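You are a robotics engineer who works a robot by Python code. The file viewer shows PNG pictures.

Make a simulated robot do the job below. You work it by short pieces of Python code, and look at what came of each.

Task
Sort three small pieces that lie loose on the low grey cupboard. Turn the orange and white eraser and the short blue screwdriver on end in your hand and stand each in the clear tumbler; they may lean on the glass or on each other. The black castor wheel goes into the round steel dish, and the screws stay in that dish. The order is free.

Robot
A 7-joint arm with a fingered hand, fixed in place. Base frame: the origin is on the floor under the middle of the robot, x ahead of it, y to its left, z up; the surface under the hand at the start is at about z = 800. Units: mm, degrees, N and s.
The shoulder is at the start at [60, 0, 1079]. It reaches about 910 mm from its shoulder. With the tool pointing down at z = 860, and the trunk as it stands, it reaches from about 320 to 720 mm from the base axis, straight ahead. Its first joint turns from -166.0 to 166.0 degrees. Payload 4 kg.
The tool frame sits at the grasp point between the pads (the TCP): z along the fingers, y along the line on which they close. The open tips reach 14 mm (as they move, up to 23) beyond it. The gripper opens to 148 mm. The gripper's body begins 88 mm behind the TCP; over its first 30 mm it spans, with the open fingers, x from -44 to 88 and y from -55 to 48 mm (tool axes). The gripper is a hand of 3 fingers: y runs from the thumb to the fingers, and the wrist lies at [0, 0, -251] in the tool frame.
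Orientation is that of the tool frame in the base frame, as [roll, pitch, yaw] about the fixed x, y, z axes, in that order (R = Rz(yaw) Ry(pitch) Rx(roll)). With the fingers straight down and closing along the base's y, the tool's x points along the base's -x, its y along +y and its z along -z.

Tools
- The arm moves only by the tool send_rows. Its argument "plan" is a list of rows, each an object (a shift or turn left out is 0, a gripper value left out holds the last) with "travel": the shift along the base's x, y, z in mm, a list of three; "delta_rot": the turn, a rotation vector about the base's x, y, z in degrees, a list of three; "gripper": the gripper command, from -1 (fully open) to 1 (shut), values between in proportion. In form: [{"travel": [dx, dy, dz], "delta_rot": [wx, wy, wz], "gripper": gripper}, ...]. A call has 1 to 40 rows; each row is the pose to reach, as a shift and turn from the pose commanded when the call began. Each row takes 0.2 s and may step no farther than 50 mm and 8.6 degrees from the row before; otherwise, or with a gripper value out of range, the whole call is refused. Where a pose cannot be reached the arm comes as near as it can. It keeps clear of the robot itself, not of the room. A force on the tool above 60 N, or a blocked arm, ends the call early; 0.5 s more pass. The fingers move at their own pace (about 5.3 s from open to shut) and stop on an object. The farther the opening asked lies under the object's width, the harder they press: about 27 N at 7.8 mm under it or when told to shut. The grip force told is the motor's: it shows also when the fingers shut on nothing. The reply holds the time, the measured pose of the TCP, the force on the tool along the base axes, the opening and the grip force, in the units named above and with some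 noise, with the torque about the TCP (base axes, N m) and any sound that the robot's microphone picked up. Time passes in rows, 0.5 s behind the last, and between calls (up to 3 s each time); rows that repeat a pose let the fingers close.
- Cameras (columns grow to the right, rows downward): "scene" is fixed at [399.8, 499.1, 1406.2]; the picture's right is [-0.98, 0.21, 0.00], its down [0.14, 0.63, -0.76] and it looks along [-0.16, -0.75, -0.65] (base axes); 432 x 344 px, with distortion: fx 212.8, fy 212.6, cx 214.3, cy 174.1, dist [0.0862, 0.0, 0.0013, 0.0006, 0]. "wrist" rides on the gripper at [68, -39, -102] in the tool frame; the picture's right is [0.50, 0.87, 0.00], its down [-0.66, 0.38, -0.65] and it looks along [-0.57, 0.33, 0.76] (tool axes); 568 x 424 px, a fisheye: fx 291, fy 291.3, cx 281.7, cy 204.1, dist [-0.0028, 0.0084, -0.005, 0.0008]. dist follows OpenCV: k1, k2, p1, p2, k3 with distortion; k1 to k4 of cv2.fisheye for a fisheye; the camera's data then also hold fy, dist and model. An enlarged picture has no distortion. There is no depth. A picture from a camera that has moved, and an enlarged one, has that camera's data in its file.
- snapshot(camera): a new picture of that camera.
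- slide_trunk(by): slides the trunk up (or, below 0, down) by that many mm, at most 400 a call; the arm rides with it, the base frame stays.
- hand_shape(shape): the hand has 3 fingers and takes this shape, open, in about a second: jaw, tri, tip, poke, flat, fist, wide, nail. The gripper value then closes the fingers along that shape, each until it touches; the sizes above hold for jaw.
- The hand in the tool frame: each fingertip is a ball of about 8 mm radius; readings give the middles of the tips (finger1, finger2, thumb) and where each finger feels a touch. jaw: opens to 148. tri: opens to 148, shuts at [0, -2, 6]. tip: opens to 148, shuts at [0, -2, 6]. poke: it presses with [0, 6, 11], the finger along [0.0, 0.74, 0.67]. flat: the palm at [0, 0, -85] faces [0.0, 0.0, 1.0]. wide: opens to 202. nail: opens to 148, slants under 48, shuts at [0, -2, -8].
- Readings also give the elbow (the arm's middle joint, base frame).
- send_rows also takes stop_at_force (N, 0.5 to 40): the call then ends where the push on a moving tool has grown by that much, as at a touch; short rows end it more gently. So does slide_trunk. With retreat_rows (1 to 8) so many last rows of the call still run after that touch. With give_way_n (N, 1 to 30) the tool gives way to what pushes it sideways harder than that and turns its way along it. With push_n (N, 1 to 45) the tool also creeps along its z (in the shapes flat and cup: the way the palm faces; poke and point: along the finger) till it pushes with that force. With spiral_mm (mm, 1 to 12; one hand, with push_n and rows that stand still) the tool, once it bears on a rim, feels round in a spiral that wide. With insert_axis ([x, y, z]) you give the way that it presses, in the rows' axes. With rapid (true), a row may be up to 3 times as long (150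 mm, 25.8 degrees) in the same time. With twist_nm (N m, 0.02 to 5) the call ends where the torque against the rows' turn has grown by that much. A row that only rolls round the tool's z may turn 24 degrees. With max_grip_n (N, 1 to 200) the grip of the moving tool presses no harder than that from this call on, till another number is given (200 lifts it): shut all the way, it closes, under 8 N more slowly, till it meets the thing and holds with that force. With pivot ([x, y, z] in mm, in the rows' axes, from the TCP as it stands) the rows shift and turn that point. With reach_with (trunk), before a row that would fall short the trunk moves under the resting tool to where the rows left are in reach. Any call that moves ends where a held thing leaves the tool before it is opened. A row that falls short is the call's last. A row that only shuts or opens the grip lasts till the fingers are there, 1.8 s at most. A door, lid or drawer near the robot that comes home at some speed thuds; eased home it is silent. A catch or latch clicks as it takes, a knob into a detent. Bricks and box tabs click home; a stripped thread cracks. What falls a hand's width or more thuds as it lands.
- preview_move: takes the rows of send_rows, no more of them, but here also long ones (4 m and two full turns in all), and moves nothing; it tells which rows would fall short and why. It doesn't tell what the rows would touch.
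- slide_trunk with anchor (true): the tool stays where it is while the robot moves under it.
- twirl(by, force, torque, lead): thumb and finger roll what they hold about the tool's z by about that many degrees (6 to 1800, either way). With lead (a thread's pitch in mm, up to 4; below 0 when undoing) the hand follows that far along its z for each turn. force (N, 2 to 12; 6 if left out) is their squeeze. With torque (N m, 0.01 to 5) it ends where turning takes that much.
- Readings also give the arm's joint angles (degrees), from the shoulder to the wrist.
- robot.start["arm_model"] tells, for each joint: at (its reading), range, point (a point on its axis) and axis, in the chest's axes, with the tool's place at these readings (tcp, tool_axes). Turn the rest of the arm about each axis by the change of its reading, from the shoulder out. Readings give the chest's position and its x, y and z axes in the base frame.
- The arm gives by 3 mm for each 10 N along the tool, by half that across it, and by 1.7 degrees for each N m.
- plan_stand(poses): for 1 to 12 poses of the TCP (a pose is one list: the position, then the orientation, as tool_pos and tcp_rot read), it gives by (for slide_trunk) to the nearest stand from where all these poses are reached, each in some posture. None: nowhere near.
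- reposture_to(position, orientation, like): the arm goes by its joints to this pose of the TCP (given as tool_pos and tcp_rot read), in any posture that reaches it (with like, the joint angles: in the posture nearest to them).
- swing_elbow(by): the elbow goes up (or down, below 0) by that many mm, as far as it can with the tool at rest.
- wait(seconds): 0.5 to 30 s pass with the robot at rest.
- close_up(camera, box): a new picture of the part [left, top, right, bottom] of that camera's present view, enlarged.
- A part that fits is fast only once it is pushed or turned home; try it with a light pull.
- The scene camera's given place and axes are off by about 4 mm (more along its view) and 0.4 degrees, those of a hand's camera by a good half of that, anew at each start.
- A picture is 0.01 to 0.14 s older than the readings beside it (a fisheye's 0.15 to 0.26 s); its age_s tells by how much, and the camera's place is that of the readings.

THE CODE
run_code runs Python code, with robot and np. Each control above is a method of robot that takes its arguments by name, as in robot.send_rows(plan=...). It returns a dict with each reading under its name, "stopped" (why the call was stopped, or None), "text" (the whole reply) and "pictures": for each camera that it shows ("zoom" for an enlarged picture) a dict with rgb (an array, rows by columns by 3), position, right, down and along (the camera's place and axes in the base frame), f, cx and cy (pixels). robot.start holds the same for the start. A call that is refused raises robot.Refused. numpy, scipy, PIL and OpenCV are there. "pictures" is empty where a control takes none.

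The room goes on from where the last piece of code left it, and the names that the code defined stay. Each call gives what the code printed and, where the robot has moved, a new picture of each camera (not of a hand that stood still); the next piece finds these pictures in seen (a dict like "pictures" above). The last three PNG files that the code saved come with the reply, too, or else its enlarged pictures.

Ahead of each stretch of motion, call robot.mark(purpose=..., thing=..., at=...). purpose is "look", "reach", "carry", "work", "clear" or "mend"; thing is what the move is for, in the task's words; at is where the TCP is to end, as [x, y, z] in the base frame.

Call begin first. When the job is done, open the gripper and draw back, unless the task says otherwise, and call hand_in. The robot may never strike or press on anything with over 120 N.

Request:
begin()

```text
The code runs in /workdir/runs/start0.
clock: 0.0
tool_pos: [452.0, -119.7, 1094.0]
tcp_rot: [179.9, 0.0, -179.9]
ft_force: [0.5, -0.2, 0.2]
moment: [0.0, 0.01, 0.0]
opening: 148.0
grip_force: 0.0
shape: jaw
fingertips: [[71.0, 41.4, 5.7], [-71.3, 40.7, 5.3], [0.0, -82.0, 6.2]]
joint angles: [15.3, 9.3, -2.0, 97.9, 0.3, 72.8, -107.3]
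elbow: [146.0, -24.8, 1403.8]
trunk travel left (down, up): [-514.0, 76.0]
chest position: [-0.6, 0.0, 1079.5]
chest axes: [[1.0, 0.0004, 0.0], [-0.0004, 1.0, 0.0], [0.0, 0.0, 1.0]]
at 0 s; pictures: scene, wrist
```

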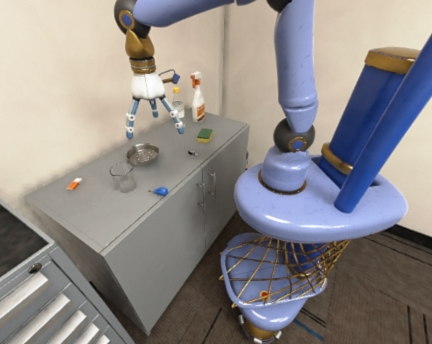

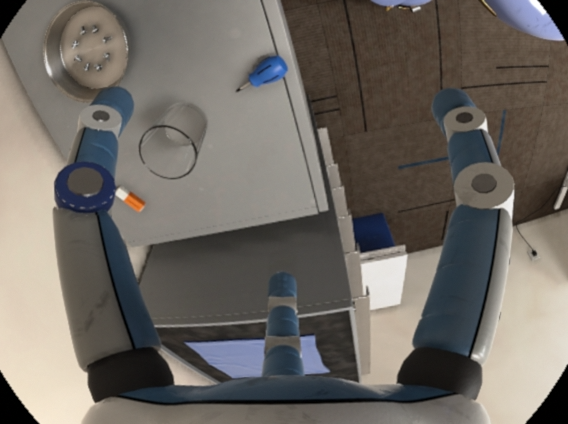

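```python
from PIL import Image
import cv2, json
S=robot.start
print(S.keys())
for k,v in S.items():
    if k not in('pictures',): print(k,v)
for c,p in S['pictures'].items():
    print(c,{k:v for k,v in p.items() if k!='rgb'})
z1=robot.close_up(camera='scene',box=[40,110,240,260])
print(z1['text'])
p=z1['pictures']['zoom']; print({k:v for k,v in p.items() if k!='rgb'},p['rgb'].shape)
Image.fromarray(p['rgb']).save('a.png')
```

```text
dict_keys(['stopped', 'text', 'clock', 'tool_pos', 'tcp_rot', 'ft_force', 'moment', 'opening', 'grip_force', 'shape', 'fingertips', 'joint angles', 'elbow', 'trunk travel left (down, up)', 'chest position', 'chest axes', 'pictures', 'arm_model'])
stopped None
text clock: 0.0
tool_pos: [452.0, -119.7, 1094.0]
tcp_rot: [179.9, 0.0, -179.9]
ft_force: [0.5, -0.2, 0.2]
moment: [0.0, 0.01, 0.0]
opening: 148.0
grip_force: 0.0
shape: jaw
fingertips: [[71.0, 41.4, 5.7], [-71.3, 40.7, 5.3], [0.0, -82.0, 6.2]]
joint angles: [15.3, 9.3, -2.0, 97.9, 0.3, 72.8, -107.3]
elbow: [146.0, -24.8, 1403.8]
trunk travel left (down, up): [-514.0, 76.0]
chest position: [-0.6, 0.0, 1079.5]
chest axes: [[1.0, 0.0004, 0.0], [-0.0004, 1.0, 0.0], [0.0, 0.0, 1.0]]
clock 0.0
tool_pos [452.0, -119.7, 1094.0]
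tcp_rot [179.9, 0.0, -179.9]
ft_force [0.5, -0.2, 0.2]
moment [0.0, 0.01, 0.0]
opening 148.0
grip_force 0.0
shape jaw
fingertips [[71.0, 41.4, 5.7], [-71.3, 40.7, 5.3], [0.0, -82.0, 6.2]]
joint angles [15.3, 9.3, -2.0, 97.9, 0.3, 72.8, -107.3]
elbow [146.0, -24.8, 1403.8]
trunk travel left (down, up) [-514.0, 76.0]
chest position [-0.6, 0.0, 1079.5]
chest axes [[1.0, 0.0004, 0.0], [-0.0004, 1.0, 0.0], [0.0, 0.0, 1.0]]
arm_model {'at': [15.27, 9.29, -1.96, 97.86, 0.33, 72.85, -107.33], 'range': [[-164.0, 164.0], [-84.0, 118.0], [-147.0, 147.0], [2.0, 147.0], [-164.0, 164.0], [-115.0, 115.0], [-172.0, 172.0]], 'point': [[60.0, 0.0, -161.7], [60.0, 0.0, 0.2], [75.7, -4.3, 99.9], [146.8, -25.1, 326.5], [251.6, -57.5, 330.9], [452.2, -120.0, 266.0], [452.2, -120.0, 196.0]], 'axis': [[0.0, 0.0, -1.0], [0.2634, 0.9647, 0.0], [0.1558, -0.0426, 0.9869], [0.2958, 0.9552, -0.0055], [0.9123, -0.2842, -0.2949], [0.2974, 0.9548, 0.0], [0.0, 0.0, -1.0]], 'slides': [False, False, False, False, False, False, False], 'tcp': [452.2, -120.0, 15.3], 'tool_axes': [[-1.0, -0.0005, 0.0], [-0.0005, 1.0, 0.0], [0.0, 0.0, -1.0]]}
scene {'position': array([ 399.8,  499.1, 1406.2]), 'right': array([-0.977 ,  0.2131,  0.    ]), 'down': array([ 0.1376,  0.6308, -0.7636]), 'along': array([-0.1627, -0.7461, -0.6457]), 'f': 212.8, 'cx': 214.3, 'cy': 174.1, 'fy': 212.6, 'dist': array([0.0862, 0.    , 0.0013, 0.0006, 0.    ]), 'model': 'radial', 'age_s': 0.055}
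wrist {'position': array([ 384.3, -158.3, 1194. ]), 'right': array([-5.011e-01,  8.654e-01,  3.000e-04]), 'down': array([0.6549, 0.3789, 0.6539]), 'along': array([ 0.5657,  0.3278, -0.7566]), 'f': 291.0, 'cx': 281.7, 'cy': 204.1, 'fy': 291.3, 'dist': array([-0.0028,  0.0084, -0.005 ,  0.0008]), 'model': 'fisheye', 'age_s': 0.199}
2.26 times; it has an f, cx and cy of its own
{'position': array([ 399.8,  499.1, 1406.2]), 'right': array([-0.977 ,  0.2131,  0.    ]), 'down': array([ 0.1376,  0.6308, -0.7636]), 'along': array([-0.1627, -0.7461, -0.6457]), 'f': 480.3, 'cx': 374.1, 'cy': 147.8, 'age_s': 0.055} (343, 432, 3)
at 0 s; pictures: a.png
```

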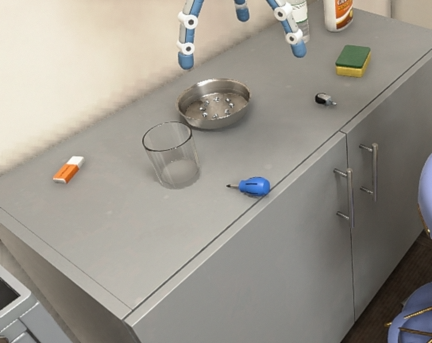

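```python
def info(p): return {k:(np.round(v,3).tolist() if isinstance(v,np.ndarray) else v) for k,v in p.items() if k!='rgb'}
def zoom(cam,cx,cy,w):
    if cam=='scene': h=w*344/432
    else: h=w*424/568
    r=robot.close_up(camera=cam,box=[int(cx-w/2),int(cy-h/2),int(cx+w/2),int(cy+h/2)])
    return r['pictures']['zoom']
def save(p,name,s=2):
    im=Image.fromarray(p['rgb'] if isinstance(p,dict) else p)
    im=im.resize((int(im.width*s),int(im.height*s)),Image.BICUBIC); im.save(name)
def mont(ps,name,s=1.5,cols=2):
    ims=[Image.fromarray(p['rgb'] if isinstance(p,dict) else p) for p in ps]
    ims=[im.resize((int(im.width*s),int(im.height*s)),Image.BICUBIC) for im in ims]
    w=max(i.width for i in ims);h=max(i.height for i in ims)
    rows=(len(ims)+cols-1)//cols
    M=Image.new('RGB',(w*cols,h*rows))
    for i,im in enumerate(ims): M.paste(im,((i%cols)*w,(i//cols)*h))
    M.save(name)
Z={}
Z['s_er']=zoom('scene',75,184,54)
Z['s_sd']=zoom('scene',158,191,54)
Z['s_cw']=zoom('scene',193,152,54)
Z['s_gl']=zoom('scene',124,178,72)
Z['s_di']=zoom('scene',143,155,72)
for k in Z: print(k,info(Z[k]),Z[k]['rgb'].shape)
save(Z['s_er'],'a.png');save(Z['s_sd'],'b.png');save(Z['s_cw'],'c.png')
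```

```text
s_er {'position': [399.8, 499.1, 1406.2], 'right': [-0.977, 0.213, 0.0], 'down': [0.138, 0.631, -0.764], 'along': [-0.163, -0.746, -0.646], 'f': 1738.6, 'cx': 1312.9, 'cy': 97.0, 'age_s': 0.055} (343, 432, 3)
s_sd {'position': [399.8, 499.1, 1406.2], 'right': [-0.977, 0.213, 0.0], 'down': [0.138, 0.631, -0.764], 'along': [-0.163, -0.746, -0.646], 'f': 1704.3, 'cx': 662.2, 'cy': 40.7, 'age_s': 0.055} (343, 432, 3)
s_cw {'position': [399.8, 499.1, 1406.2], 'right': [-0.977, 0.213, 0.0], 'down': [0.138, 0.631, -0.764], 'along': [-0.163, -0.746, -0.646], 'f': 1701.2, 'cx': 385.3, 'cy': 351.6, 'age_s': 0.055} (343, 432, 3)
s_gl {'position': [399.8, 499.1, 1406.2], 'right': [-0.977, 0.213, 0.0], 'down': [0.138, 0.631, -0.764], 'along': [-0.163, -0.746, -0.646], 'f': 1288.6, 'cx': 751.1, 'cy': 151.3, 'age_s': 0.055} (343, 432, 3)
s_di {'position': [399.8, 499.1, 1406.2], 'right': [-0.977, 0.213, 0.0], 'down': [0.138, 0.631, -0.764], 'along': [-0.163, -0.746, -0.646], 'f': 1286.9, 'cx': 640.0, 'cy': 289.3, 'age_s': 0.055} (343, 432, 3)
at 0 s; pictures: a.png, b.png, c.png
```

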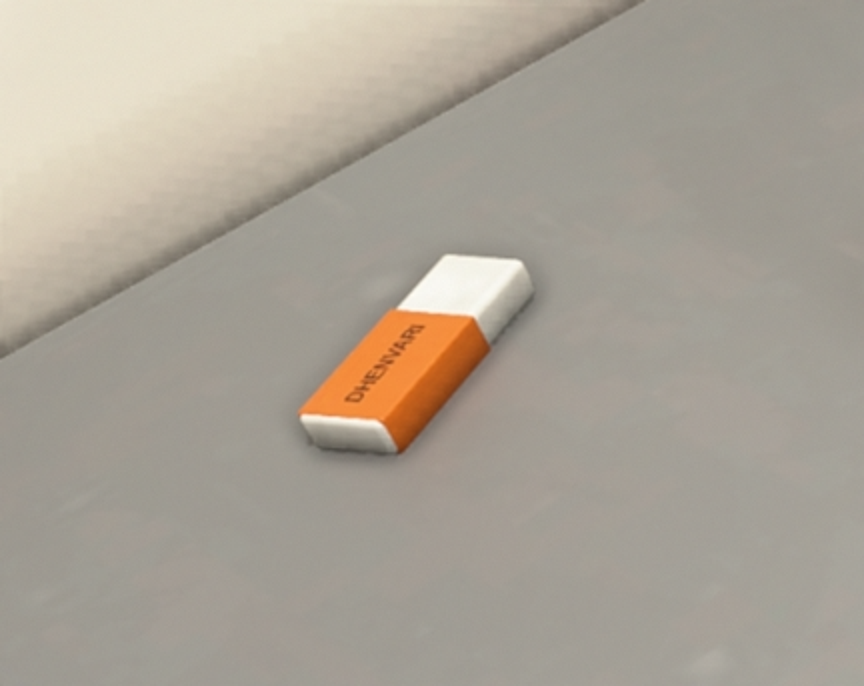

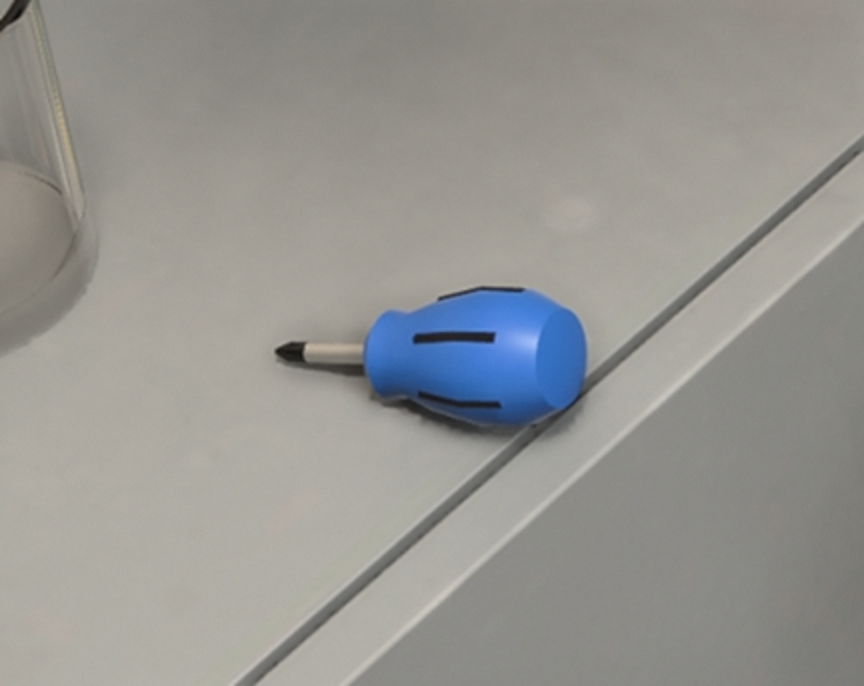

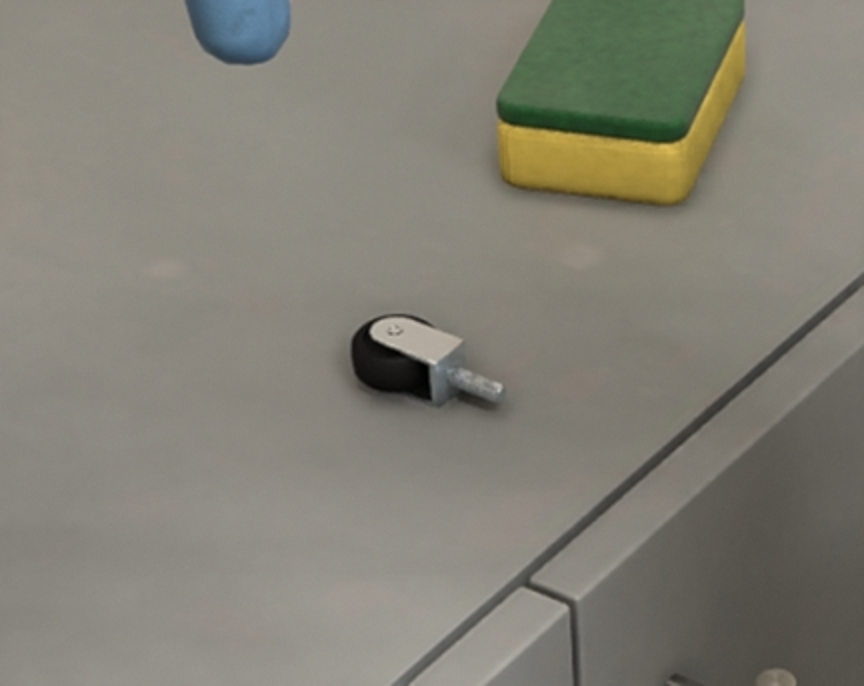

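```python
Z['w_sd']=zoom('wrist',262,75,96)
Z['w_er']=zoom('wrist',130,198,96)
Z['w_gl']=zoom('wrist',173,142,140)
Z['w_di']=zoom('wrist',88,57,150)
for k in Z: print(k,info(Z[k]),Z[k]['rgb'].shape)
save(Z['s_gl'],'a.png');save(Z['s_di'],'b.png');save(Z['w_gl'],'c.png')
```

```text
s_er {'position': [399.8, 499.1, 1406.2], 'right': [-0.977, 0.213, 0.0], 'down': [0.138, 0.631, -0.764], 'along': [-0.163, -0.746, -0.646], 'f': 1738.6, 'cx': 1312.9, 'cy': 97.0, 'age_s': 0.055} (343, 432, 3)
s_sd {'position': [399.8, 499.1, 1406.2], 'right': [-0.977, 0.213, 0.0], 'down': [0.138, 0.631, -0.764], 'along': [-0.163, -0.746, -0.646], 'f': 1704.3, 'cx': 662.2, 'cy': 40.7, 'age_s': 0.055} (343, 432, 3)
s_cw {'position': [399.8, 499.1, 1406.2], 'right': [-0.977, 0.213, 0.0], 'down': [0.138, 0.631, -0.764], 'along': [-0.163, -0.746, -0.646], 'f': 1701.2, 'cx': 385.3, 'cy': 351.6, 'age_s': 0.055} (343, 432, 3)
s_gl {'position': [399.8, 499.1, 1406.2], 'right': [-0.977, 0.213, 0.0], 'down': [0.138, 0.631, -0.764], 'along': [-0.163, -0.746, -0.646], 'f': 1288.6, 'cx': 751.1, 'cy': 151.3, 'age_s': 0.055} (343, 432, 3)
s_di {'position': [399.8, 499.1, 1406.2], 'right': [-0.977, 0.213, 0.0], 'down': [0.138, 0.631, -0.764], 'along': [-0.163, -0.746, -0.646], 'f': 1286.9, 'cx': 640.0, 'cy': 289.3, 'age_s': 0.055} (343, 432, 3)
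w_sd {'position': [384.3, -158.3, 1194.0], 'right': [-0.501, 0.865, 0.0], 'down': [0.655, 0.379, 0.654], 'along': [0.566, 0.328, -0.757], 'f': 1509.9, 'cx': 402.5, 'cy': 1027.9, 'age_s': 0.199} (568, 568, 3)
w_er {'position': [384.3, -158.3, 1194.0], 'right': [-0.501, 0.865, 0.0], 'down': [0.655, 0.379, 0.654], 'along': [0.566, 0.328, -0.757], 'f': 1251.3, 'cx': 1033.5, 'cy': 318.2, 'age_s': 0.199} (568, 568, 3)
w_gl {'position': [384.3, -158.3, 1194.0], 'right': [-0.501, 0.865, 0.0], 'down': [0.655, 0.379, 0.654], 'along': [0.566, 0.328, -0.757], 'f': 917.9, 'cx': 690.8, 'cy': 522.1, 'age_s': 0.199} (568, 568, 3)
w_di {'position': [384.3, -158.3, 1194.0], 'right': [-0.501, 0.865, 0.0], 'down': [0.655, 0.379, 0.654], 'along': [0.566, 0.328, -0.757], 'f': 316.1, 'cx': 677.7, 'cy': 677.7, 'age_s': 0.199} (568, 568, 3)
at 0 s; pictures: a.png, b.png, c.png
```

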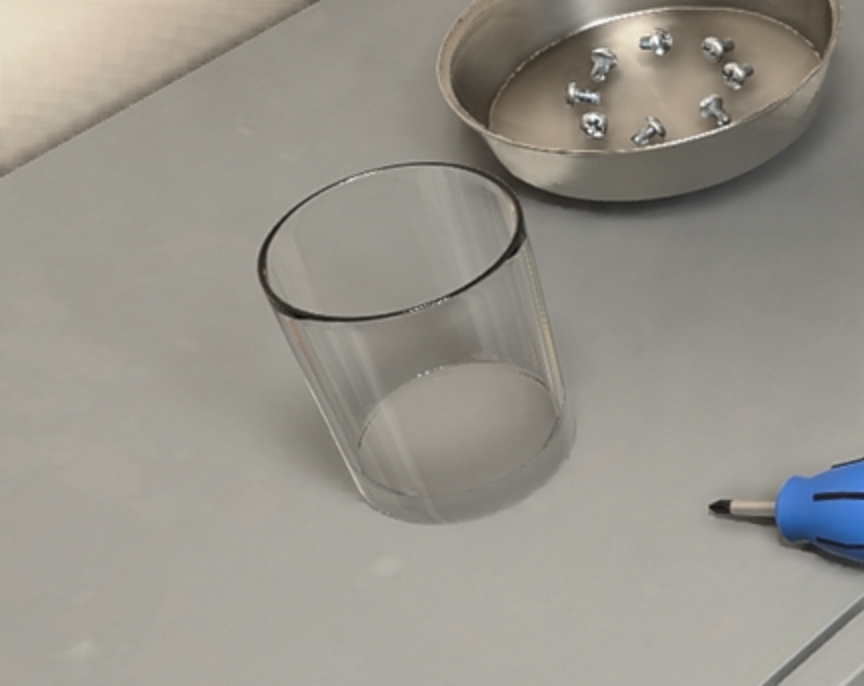

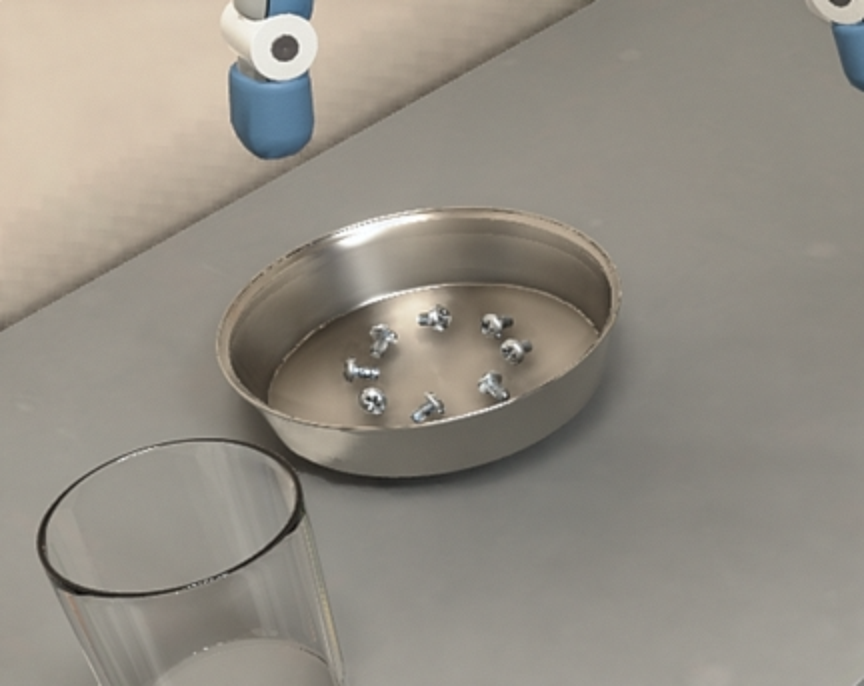

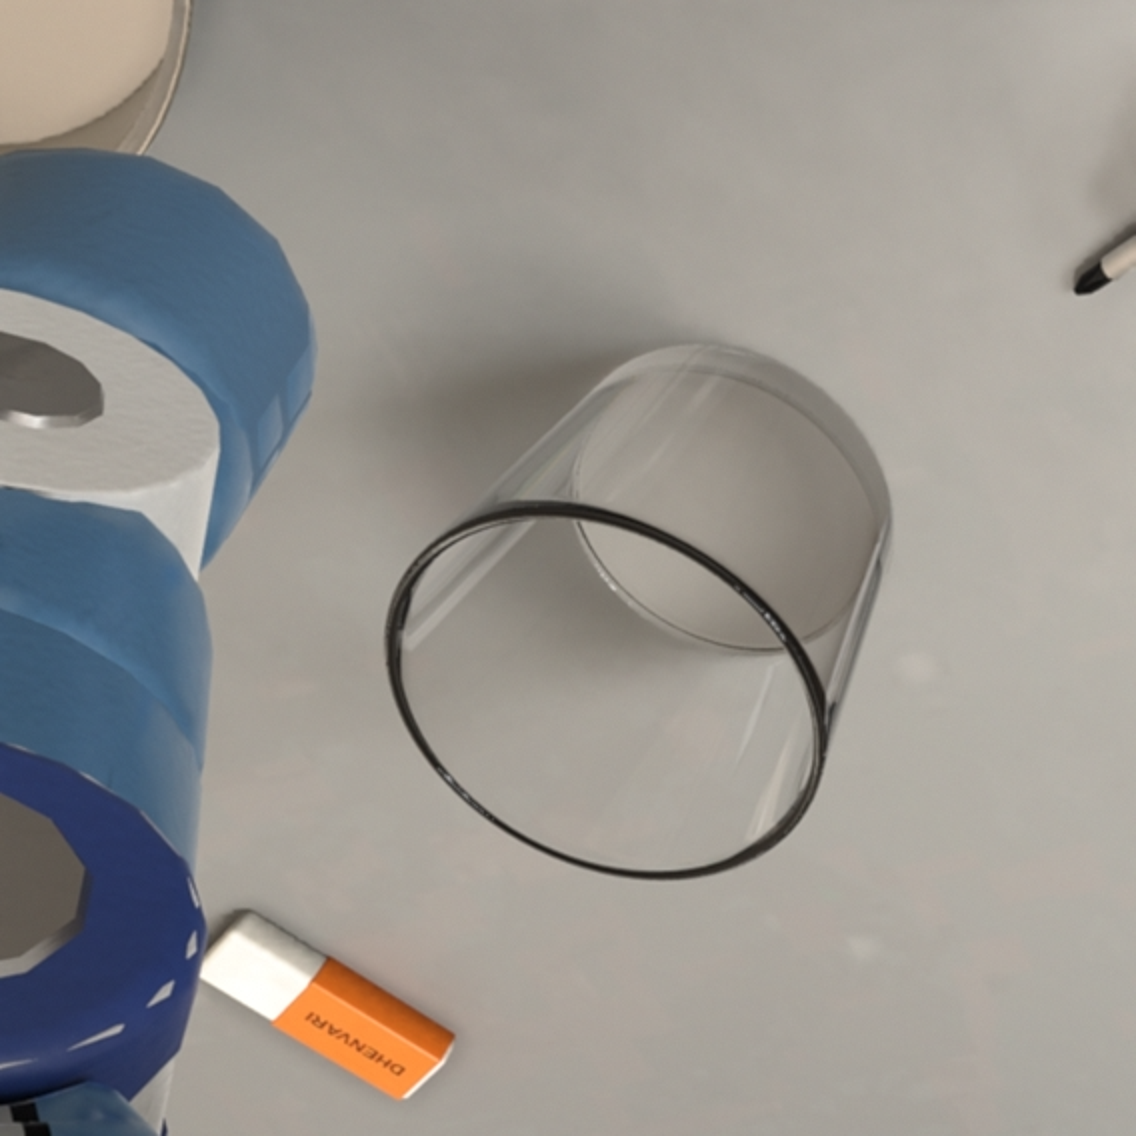

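```python
save(Z['w_sd'],'a.png');save(Z['w_er'],'b.png');save(Z['w_di'],'c.png')
```

```text
at 0 s; pictures: a.png, b.png, c.png
```

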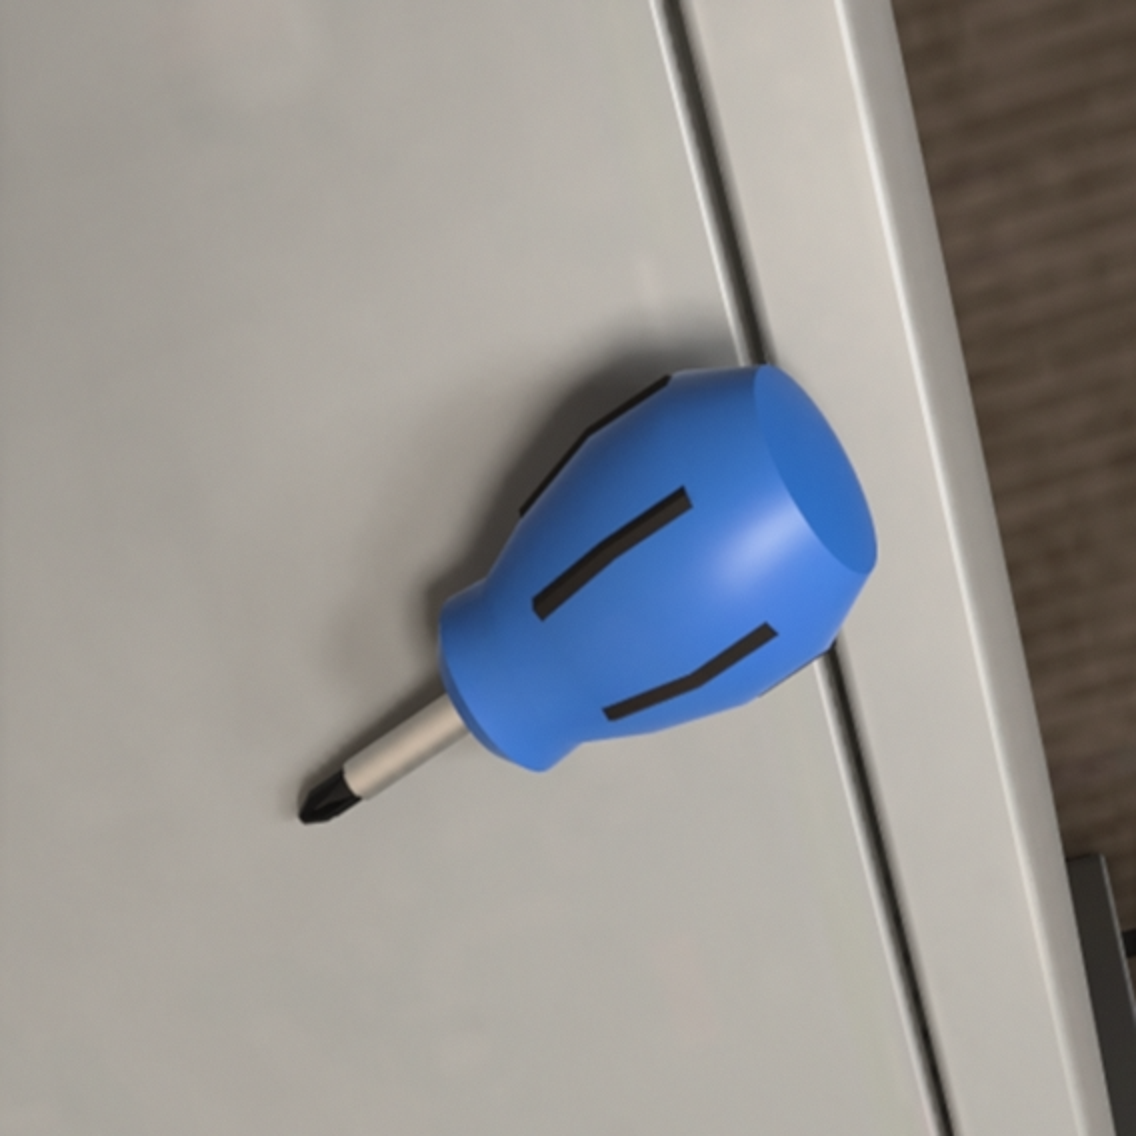

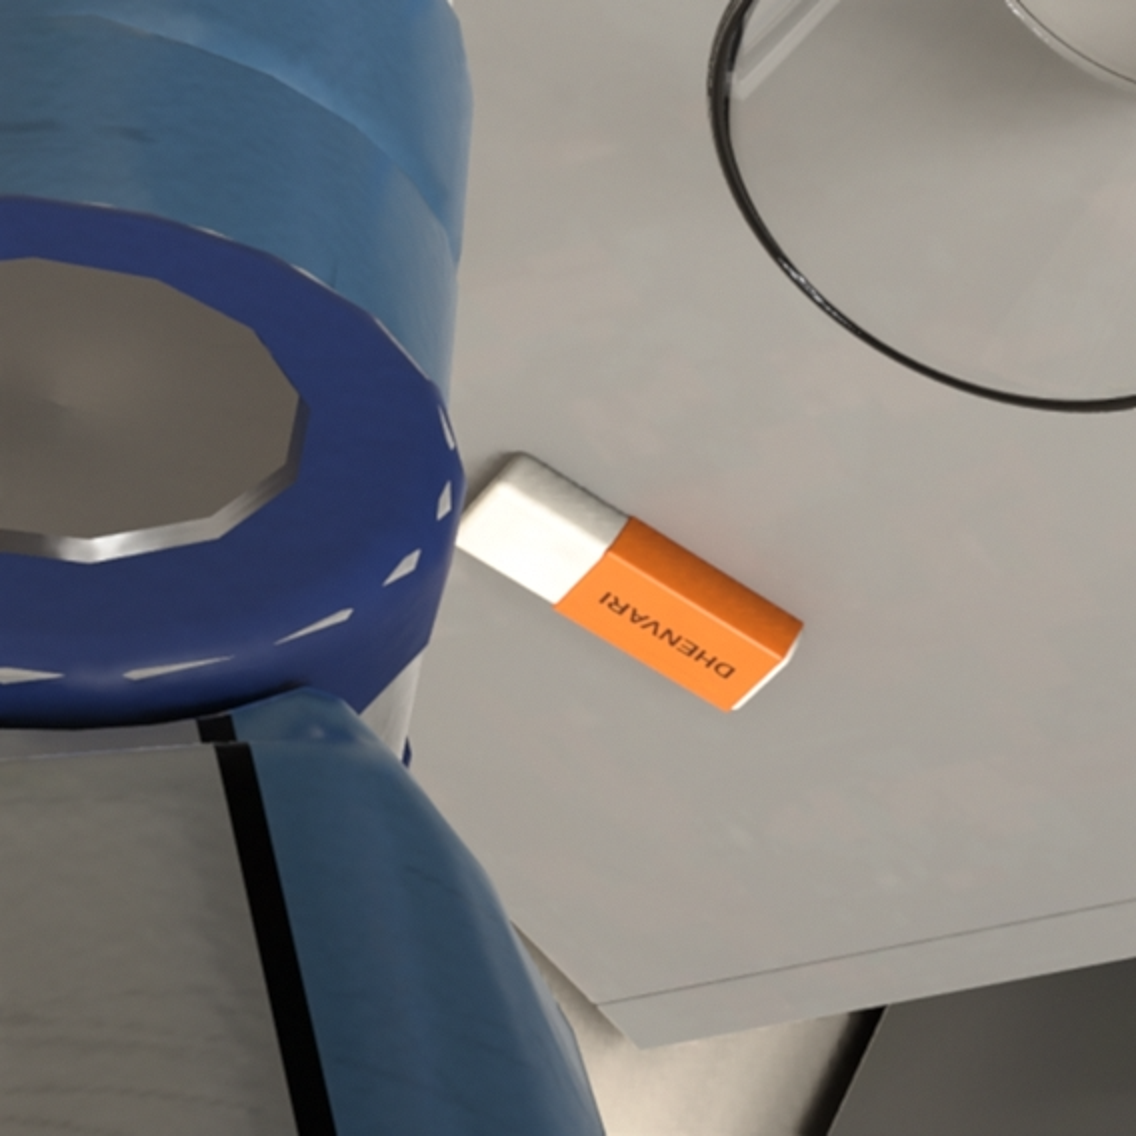

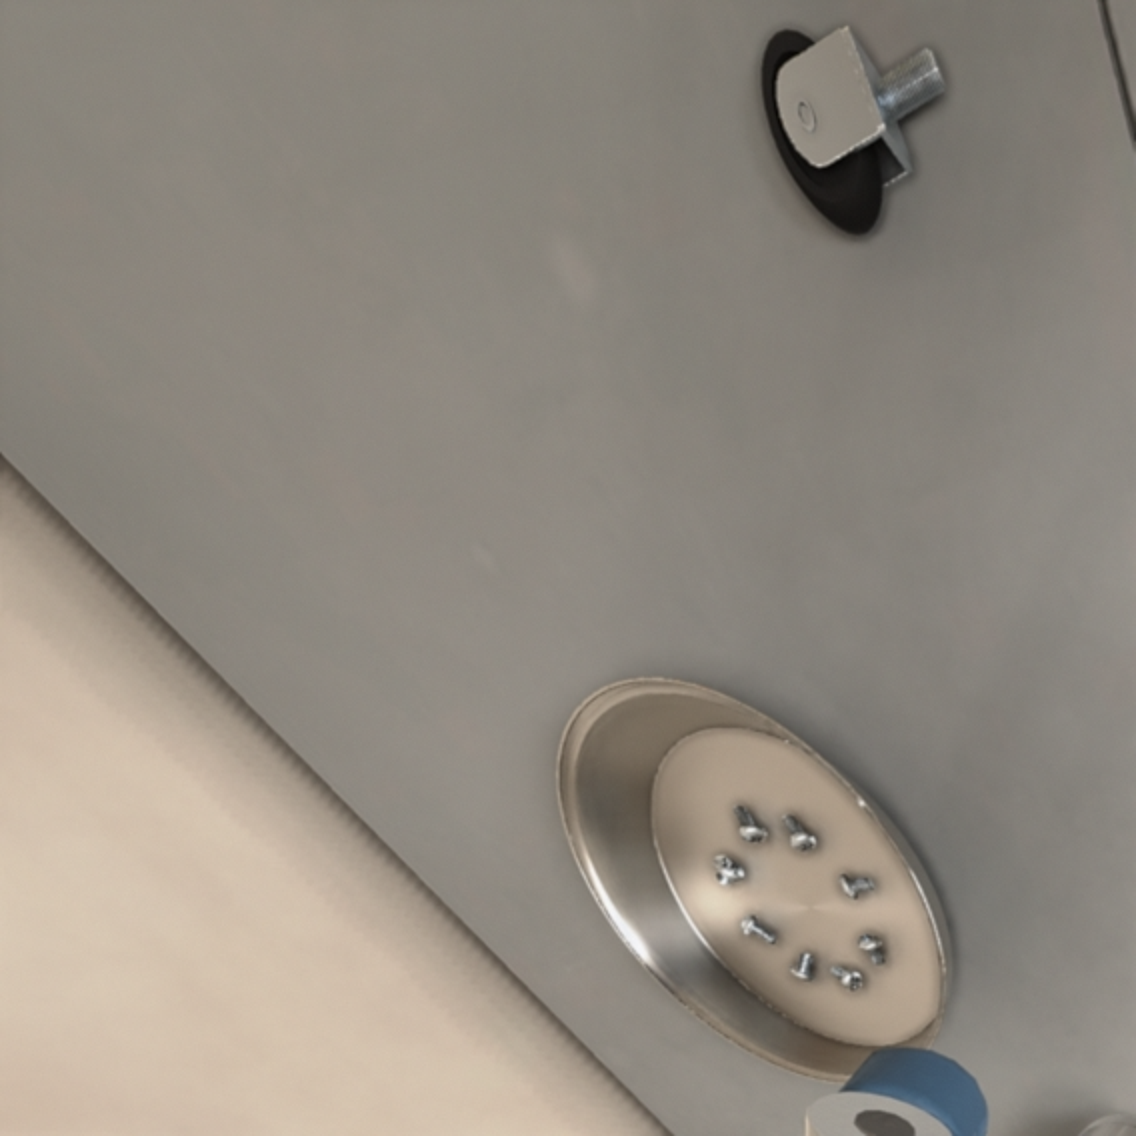

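```python
from scipy.spatial.transform import Rotation as Rot
from scipy.optimize import least_squares
np.set_printoptions(precision=2,suppress=True,linewidth=150)
def ray(p,u,v,s=2):
    u=(u+0.5)/s-0.5; v=(v+0.5)/s-0.5
    if 'model' in p:
        K=np.array([[p['f'],0,p['cx']],[0,p['fy'],p['cy']],[0,0,1.]])
        pt=np.array([[[u,v]]],float)
        if p['model']=='fisheye': x,y=cv2.fisheye.undistortPoints(pt,K,np.array(p['dist'],float))[0,0]
        else: x,y=cv2.undistortPoints(pt,K,np.array(p['dist'],float))[0,0]
    else: x=(u-p['cx'])/p['f'];y=(v-p['cy'])/p['f']
    d=np.array(p['along'])+x*np.array(p['right'])+y*np.array(p['down'])
    return np.array(p['position'],float),d/np.linalg.norm(d)
def onz(p,u,v,z,s=2):
    o,d=ray(p,u,v,s); return o+d*(z-o[2])/d[2]
def tri(*rs):
    A=np.zeros((3,3));b=np.zeros(3)
    for o,d in rs:
        M=np.eye(3)-np.outer(d,d);A+=M;b+=M@o
    x=np.linalg.solve(A,b)
    return x,[round(float(np.linalg.norm(np.cross(x-o,d))),1) for o,d in rs]
def proj(p,X,s=2):
    X=np.atleast_2d(X)-np.array(p['position'])
    x=X@np.array(p['right']);y=X@np.array(p['down']);z=X@np.array(p['along'])
    if 'model' in p:
        K=np.array([[p['f'],0,p['cx']],[0,p['fy'],p['cy']],[0,0,1.]])
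        P=np.stack([x,y,z],1)[:,None,:]
        if p['model']=='fisheye': uv=cv2.fisheye.projectPoints(P,np.zeros(3),np.zeros(3),K,np.array(p['dist'],float))[0][:,0]
        else: uv=cv2.projectPoints(P,np.zeros(3),np.zeros(3),K,np.array(p['dist'],float))[0][:,0]
    else: uv=np.stack([x/z*p['f']+p['cx'],y/z*p['f']+p['cy']],1)
    return (uv+0.5)*s-0.5
print('sd tip',tri(ray(Z['s_sd'],277,352),ray(Z['w_sd'],302,819)))
print('sd butt',tri(ray(Z['s_sd'],561,358),ray(Z['w_sd'],815,469)))
print('sd black/shaft',tri(ray(Z['s_sd'],304,352),ray(Z['w_sd'],352,784)))
# eraser: top corners of the sleeve
print('er sleeve white end near(-x)',tri(ray(Z['s_er'],474,317),ray(Z['w_er'],608,550)))
print('er sleeve white end far',tri(ray(Z['s_er'],391,309),ray(Z['w_er'],555,606)))
print('er sleeve other end near',tri(ray(Z['s_er'],385,420),ray(Z['w_er'],781,659)))
print('er sleeve other end far',tri(ray(Z['s_er'],299,411),ray(Z['w_er'],729,710)))
print('er sleeve bottom white',tri(ray(Z['s_er'],490,348),ray(Z['w_er'],630,516)))
print('er sleeve bottom other',tri(ray(Z['s_er'],401,454),ray(Z['w_er'],803,623)))
print('cw axle',tri(ray(Z['s_cw'],394,329),ray(Z['w_di'],806,116)))
print('cw corner1',tri(ray(Z['s_cw'],463,340),ray(Z['w_di'],847,27)))
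print('cw corner2',tri(ray(Z['s_cw'],435,364),ray(Z['w_di'],883,130)))
print('cw stem end',tri(ray(Z['s_cw'],499,393),ray(Z['w_di'],936,70)))
```

```text
sd tip (array([ 526.93, -147.49,  807.18]), [1.1, 1.1])
sd butt (array([ 456.93, -113.87,  822.7 ]), [1.5, 1.5])
sd black/shaft (array([ 519.67, -143.96,  808.95]), [0.8, 0.8])
er sleeve white end near(-x) (array([ 790.97, -250.95,  815.77]), [1.0, 1.0])
er sleeve white end far (array([ 811.53, -257.71,  816.09]), [1.4, 1.4])
er sleeve other end near (array([ 803.33, -215.91,  815.48]), [0.8, 0.8])
er sleeve other end far (array([ 823.61, -222.41,  815.94]), [1.5, 1.5])
er sleeve bottom white (array([ 791.31, -251.3 ,  804.91]), [1.0, 1.0])
er sleeve bottom other (array([ 803.97, -215.89,  803.88]), [1.0, 1.0])
cw axle (array([ 330.29, -370.64,  823.74]), [2.6, 2.6])
cw corner1 (array([ 310.5 , -361.83,  822.47]), [2.7, 2.7])
cw corner2 (array([ 320.69, -352.67,  821.34]), [3.0, 3.0])
cw stem end (array([ 302.59, -344.11,  813.8 ]), [2.7, 2.7])
at 0 s; pictures: none, as the robot has not moved
```

```python
def fitcirc(obs,x0):
    def res(q):
        r=[]
        for p,pts in obs:
            for u,v in pts:
                X=onz(p,u,v,q[2]); r.append(np.hypot(X[0]-q[0],X[1]-q[1])-q[3])
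        return r
    s=least_squares(res,x0); return s.x,np.std(s.fun)
rim_s=[(260,268),(300,205),(360,174),(420,163),(480,172),(522,215),(510,255),(450,296),(390,314),(330,319),(280,303)]
rim_w=[(392,650),(412,572),(480,520),(550,509),(650,533),(750,596),(810,680),(820,740),(785,828),(720,868),(660,876),(560,855),(470,798),(410,720)]
print('rim',fitcirc([(Z['s_gl'],rim_s),(Z['w_gl'],rim_w)],[600,-200,890,40]))
for z in (880,890,900):
  for p,pts in [(Z['s_gl'],rim_s),(Z['w_gl'],rim_w)]:
    P=np.array([onz(p,u,v,z) for u,v in pts])
    s=least_squares(lambda q:np.hypot(P[:,0]-q[0],P[:,1]-q[1])-q[2],[600,-200,40]);print(z,s.x,np.std(s.fun))
bot_s=[(358,455),(380,405),(425,374),(480,362),(530,375),(557,410),(540,455),(480,487),(420,496),(375,482)]
bot_w=[(574,490),(590,555),(630,605),(700,642),(770,651),(600,412),(660,371),(740,377),(820,425),(870,495)]
print('inner bottom',fitcirc([(Z['s_gl'],bot_s),(Z['w_gl'],bot_w)],[600,-200,815,35]))
ob_s=[(365,500),(400,520),(440,525),(500,512),(550,480),(575,435)]
ob_w=[(640,357),(700,343),(760,354),(830,397),(875,455),(891,510)]
print('outer bottom',fitcirc([(Z['s_gl'],ob_s),(Z['w_gl'],ob_w)],[600,-200,805,35]))
d_s=[(217,345),(240,293),(300,246),(380,216),(460,207),(540,217),(600,247),(622,290),(600,345),(540,388),(460,420),(380,430),(300,421),(240,390)]
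d_w=[(556,770),(575,710),(650,677),(730,697),(800,742),(870,810),(930,900),(951,980),(830,1080),(740,1045),(660,980),(590,885)]
print('dish rim',fitcirc([(Z['s_di'],d_s),(Z['w_di'],d_w)],[550,-350,835,60]))
db_s=[(268,395),(290,350),(340,315),(400,293),(480,284),(550,295),(598,330)]
db_w=[(652,810),(665,755),(720,727),(790,745),(665,870),(710,950),(780,1015),(860,1045),(935,1015)]
print('dish bottom',fitcirc([(Z['s_di'],db_s),(Z['w_di'],db_w)],[550,-350,805,50]))
for n,(u,v) in dict(a=(500,180),b=(680,205),c=(745,70)).items(): print('sponge',onz(Z['s_cw'],u,v,803))
sc=S['pictures']['scene']
for n,(u,v) in dict(spray=(198,119),bottle=(178,118),c1=(26,198),c2=(103,256),c3=(249,125),c4=(222,116),wall=(130,143)).items(): print(n,onz(sc,u,v,803,1))
print(onz(Z['w_di'],0,455,803),onz(Z['w_di'],670,1135,803),onz(Z['w_er'],640,1047,803),onz(Z['s_er'],0,358,803),onz(Z['s_er'],645,0,803))
Z['s_b']=zoom('scene',190,105,100); save(Z['s_b'],'a.png')
save(sc,'b.png',3)
Z['s_h']=zoom('scene',155,90,130); save(Z['s_h'],'c.png')
```

```text
rim (array([ 606.41, -194.29,  897.23,   38.62]), np.float64(0.749093026432027))
880 [ 613.76 -217.96   40.64] 0.5423783287582309
880 [ 619.02 -196.28   40.3 ] 0.23605322785223004
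890 [ 609.69 -204.33   39.86] 0.5320708728715053
890 [ 611.54 -195.07   39.02] 0.22853560913082674
900 [ 605.63 -190.71   39.09] 0.5217634169848392
900 [ 604.07 -193.86   37.73] 0.22101799040941905
inner bottom (array([ 607.32, -194.16,  816.1 ,   32.58]), np.float64(0.6833249363312568))
outer bottom (array([ 608.03, -194.9 ,  803.68,   34.18]), np.float64(0.6070195278694704))
dish rim (array([ 546.34, -367.14,  850.3 ,   73.94]), np.float64(1.2313546265609234))
dish bottom (array([ 546.98, -367.96,  821.73,   62.17]), np.float64(0.7824395724739747))
sponge [ 278.7  -483.27  803.  ]
sponge [ 222.71 -454.97  803.  ]
sponge [ 183.15 -537.49  803.  ]
spray [ 233.53 -744.12  803.  ]
bottle [ 354.75 -783.46  803.  ]
c1 [ 954.4  -213.52  803.  ]
c2 [648.12  97.31 803.  ]
c3 [ -52.28 -599.1   803.  ]
c4 [  76.   -753.54  803.  ]
wall [ 624.2 -538.   803. ]
[ 548.   -637.06  803.  ] [ 733.69 -453.31  803.  ] [ 961.42 -220.74  803.  ] [ 914.58 -277.37  803.  ] [ 786.23 -404.03  803.  ]
at 0 s; pictures: a.png, b.png, c.png
```

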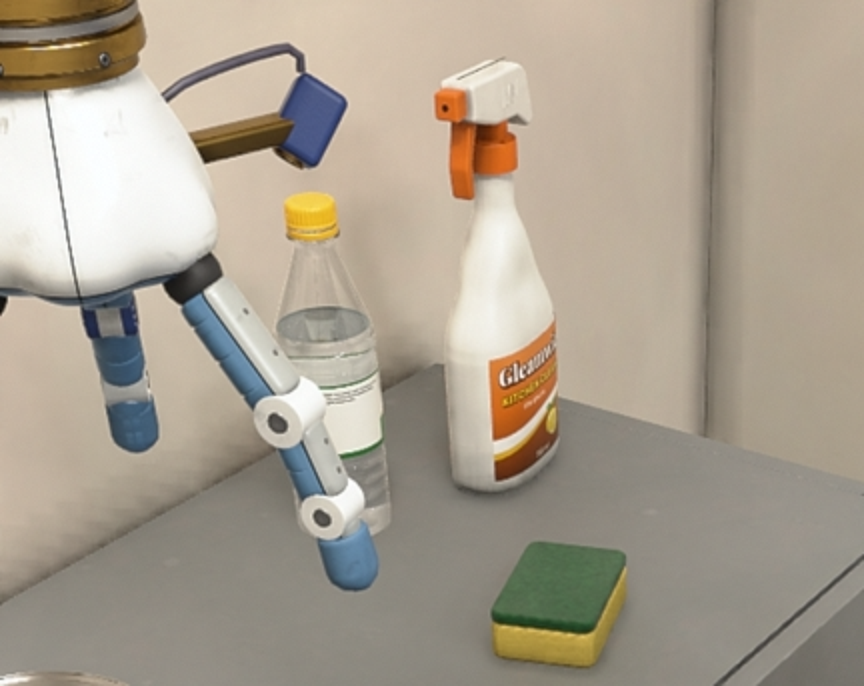

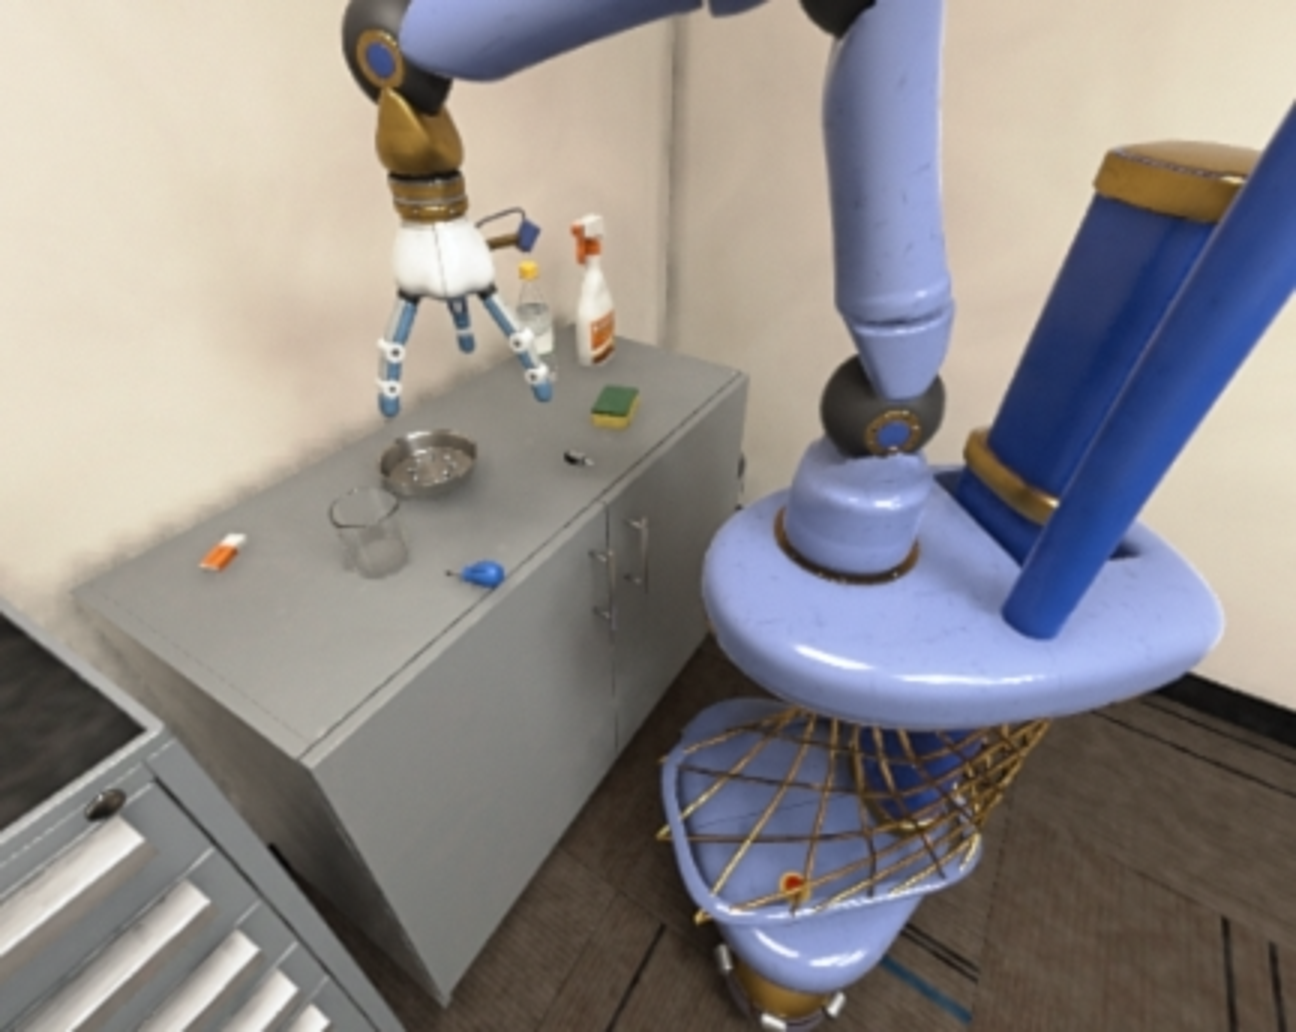

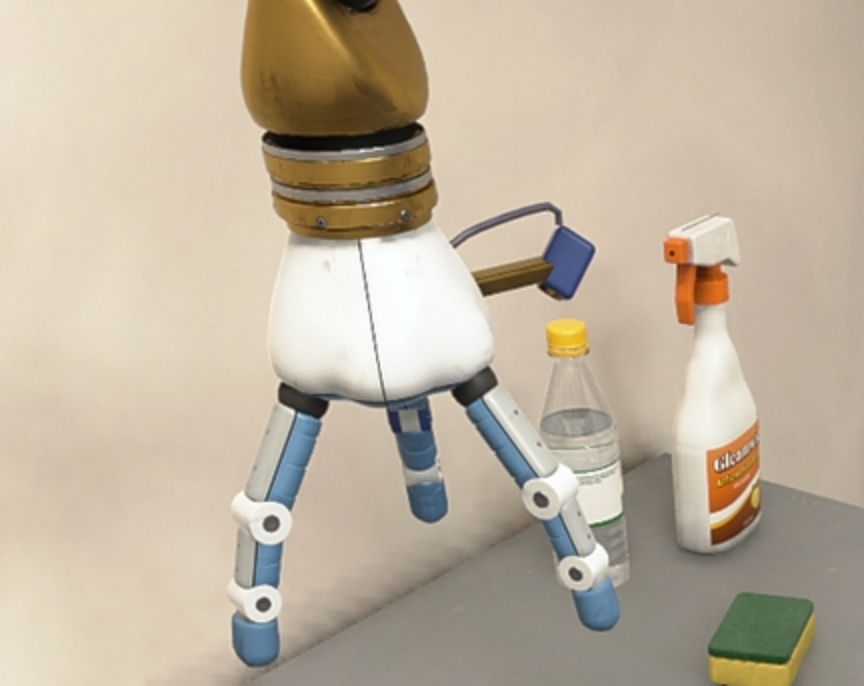

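```python
def Rof(r): return Rot.from_euler('xyz',r['tcp_rot'],degrees=True)
def tipsW(r): return Rof(r).apply(np.array(r['fingertips']))+np.array(r['tool_pos'])
T=tipsW(S);print(T)
print(proj(Z['s_h'],T)); print(proj(Z['s_di'],T)); print(proj(Z['s_b'],T)); print(proj(S['pictures']['wrist'],T,1))
scr_s=[(435,318),(382,340),(360,370),(373,400),(428,407),(492,386),(515,349),(495,324)]
scr_w=[(729,870),(758,930),(804,966),(848,977),(872,948),(857,885),(800,834),(750,824)]
for a,b in zip(scr_s,scr_w): print(tri(ray(Z['s_di'],*a),ray(Z['w_di'],*b)))
from PIL import ImageDraw
def draw(p,pts,name=None,s=2,rad=None,col='red'):
    im=Image.fromarray(p['rgb']);im=im.resize((int(im.width*s),int(im.height*s)),Image.BICUBIC)
    d=ImageDraw.Draw(im)
    for X in np.atleast_2d(pts):
        u,v=proj(p,X,s)[0]; d.ellipse([u-1.2,v-1.2,u+1.2,v+1.2],fill=col)
        if rad:
            w=X-np.array(p['position']);w/=np.linalg.norm(w);a=np.cross(w,[0,0.1,1]);a/=np.linalg.norm(a);b=np.cross(w,a)
            t=np.linspace(0,2*np.pi,40);uv=proj(p,X+rad*(np.outer(np.cos(t),a)+np.outer(np.sin(t),b)),s)
            d.line([tuple(q) for q in uv],fill=col)
    if name: im.save(name)
    return im
Z['s_h2']=zoom('scene',155,115,76)
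draw(Z['s_h2'],T,'a.png',3,8); draw(S['pictures']['wrist'],T,'b.png',2,8)
```

```text
[[ 380.93  -78.41 1088.37]
 [ 523.23  -78.87 1088.77]
 [ 452.14 -201.69 1087.66]]
[[587.55 622.28]
 [250.67 656.48]
 [420.91 517.98]]
[[ 859.18   78.98]
 [ 262.2   139.59]
 [ 563.87 -105.85]]
[[337.21 579.41]
 [-93.09 623.1 ]
 [124.36 446.19]]
[[449.31 106.9 ]
 [280.3  284.61]
 [113.25 106.22]]
(array([ 546.87, -397.27,  827.54]), [0.1, 0.1])
(array([ 566.93, -386.31,  827.6 ]), [0.4, 0.4])
(array([ 573.87, -367.46,  827.16]), [0.1, 0.1])
(array([ 568.77, -348.93,  825.49]), [0.2, 0.2])
(array([ 548.13, -338.74,  826.36]), [0.4, 0.4])
(array([ 524.11, -346.5 ,  826.75]), [0.1, 0.1])
(array([ 515.85, -369.24,  827.21]), [0.2, 0.2])
(array([ 523.51, -388.85,  826.78]), [0.1, 0.1])
at 0 s; pictures: a.png, b.png
```

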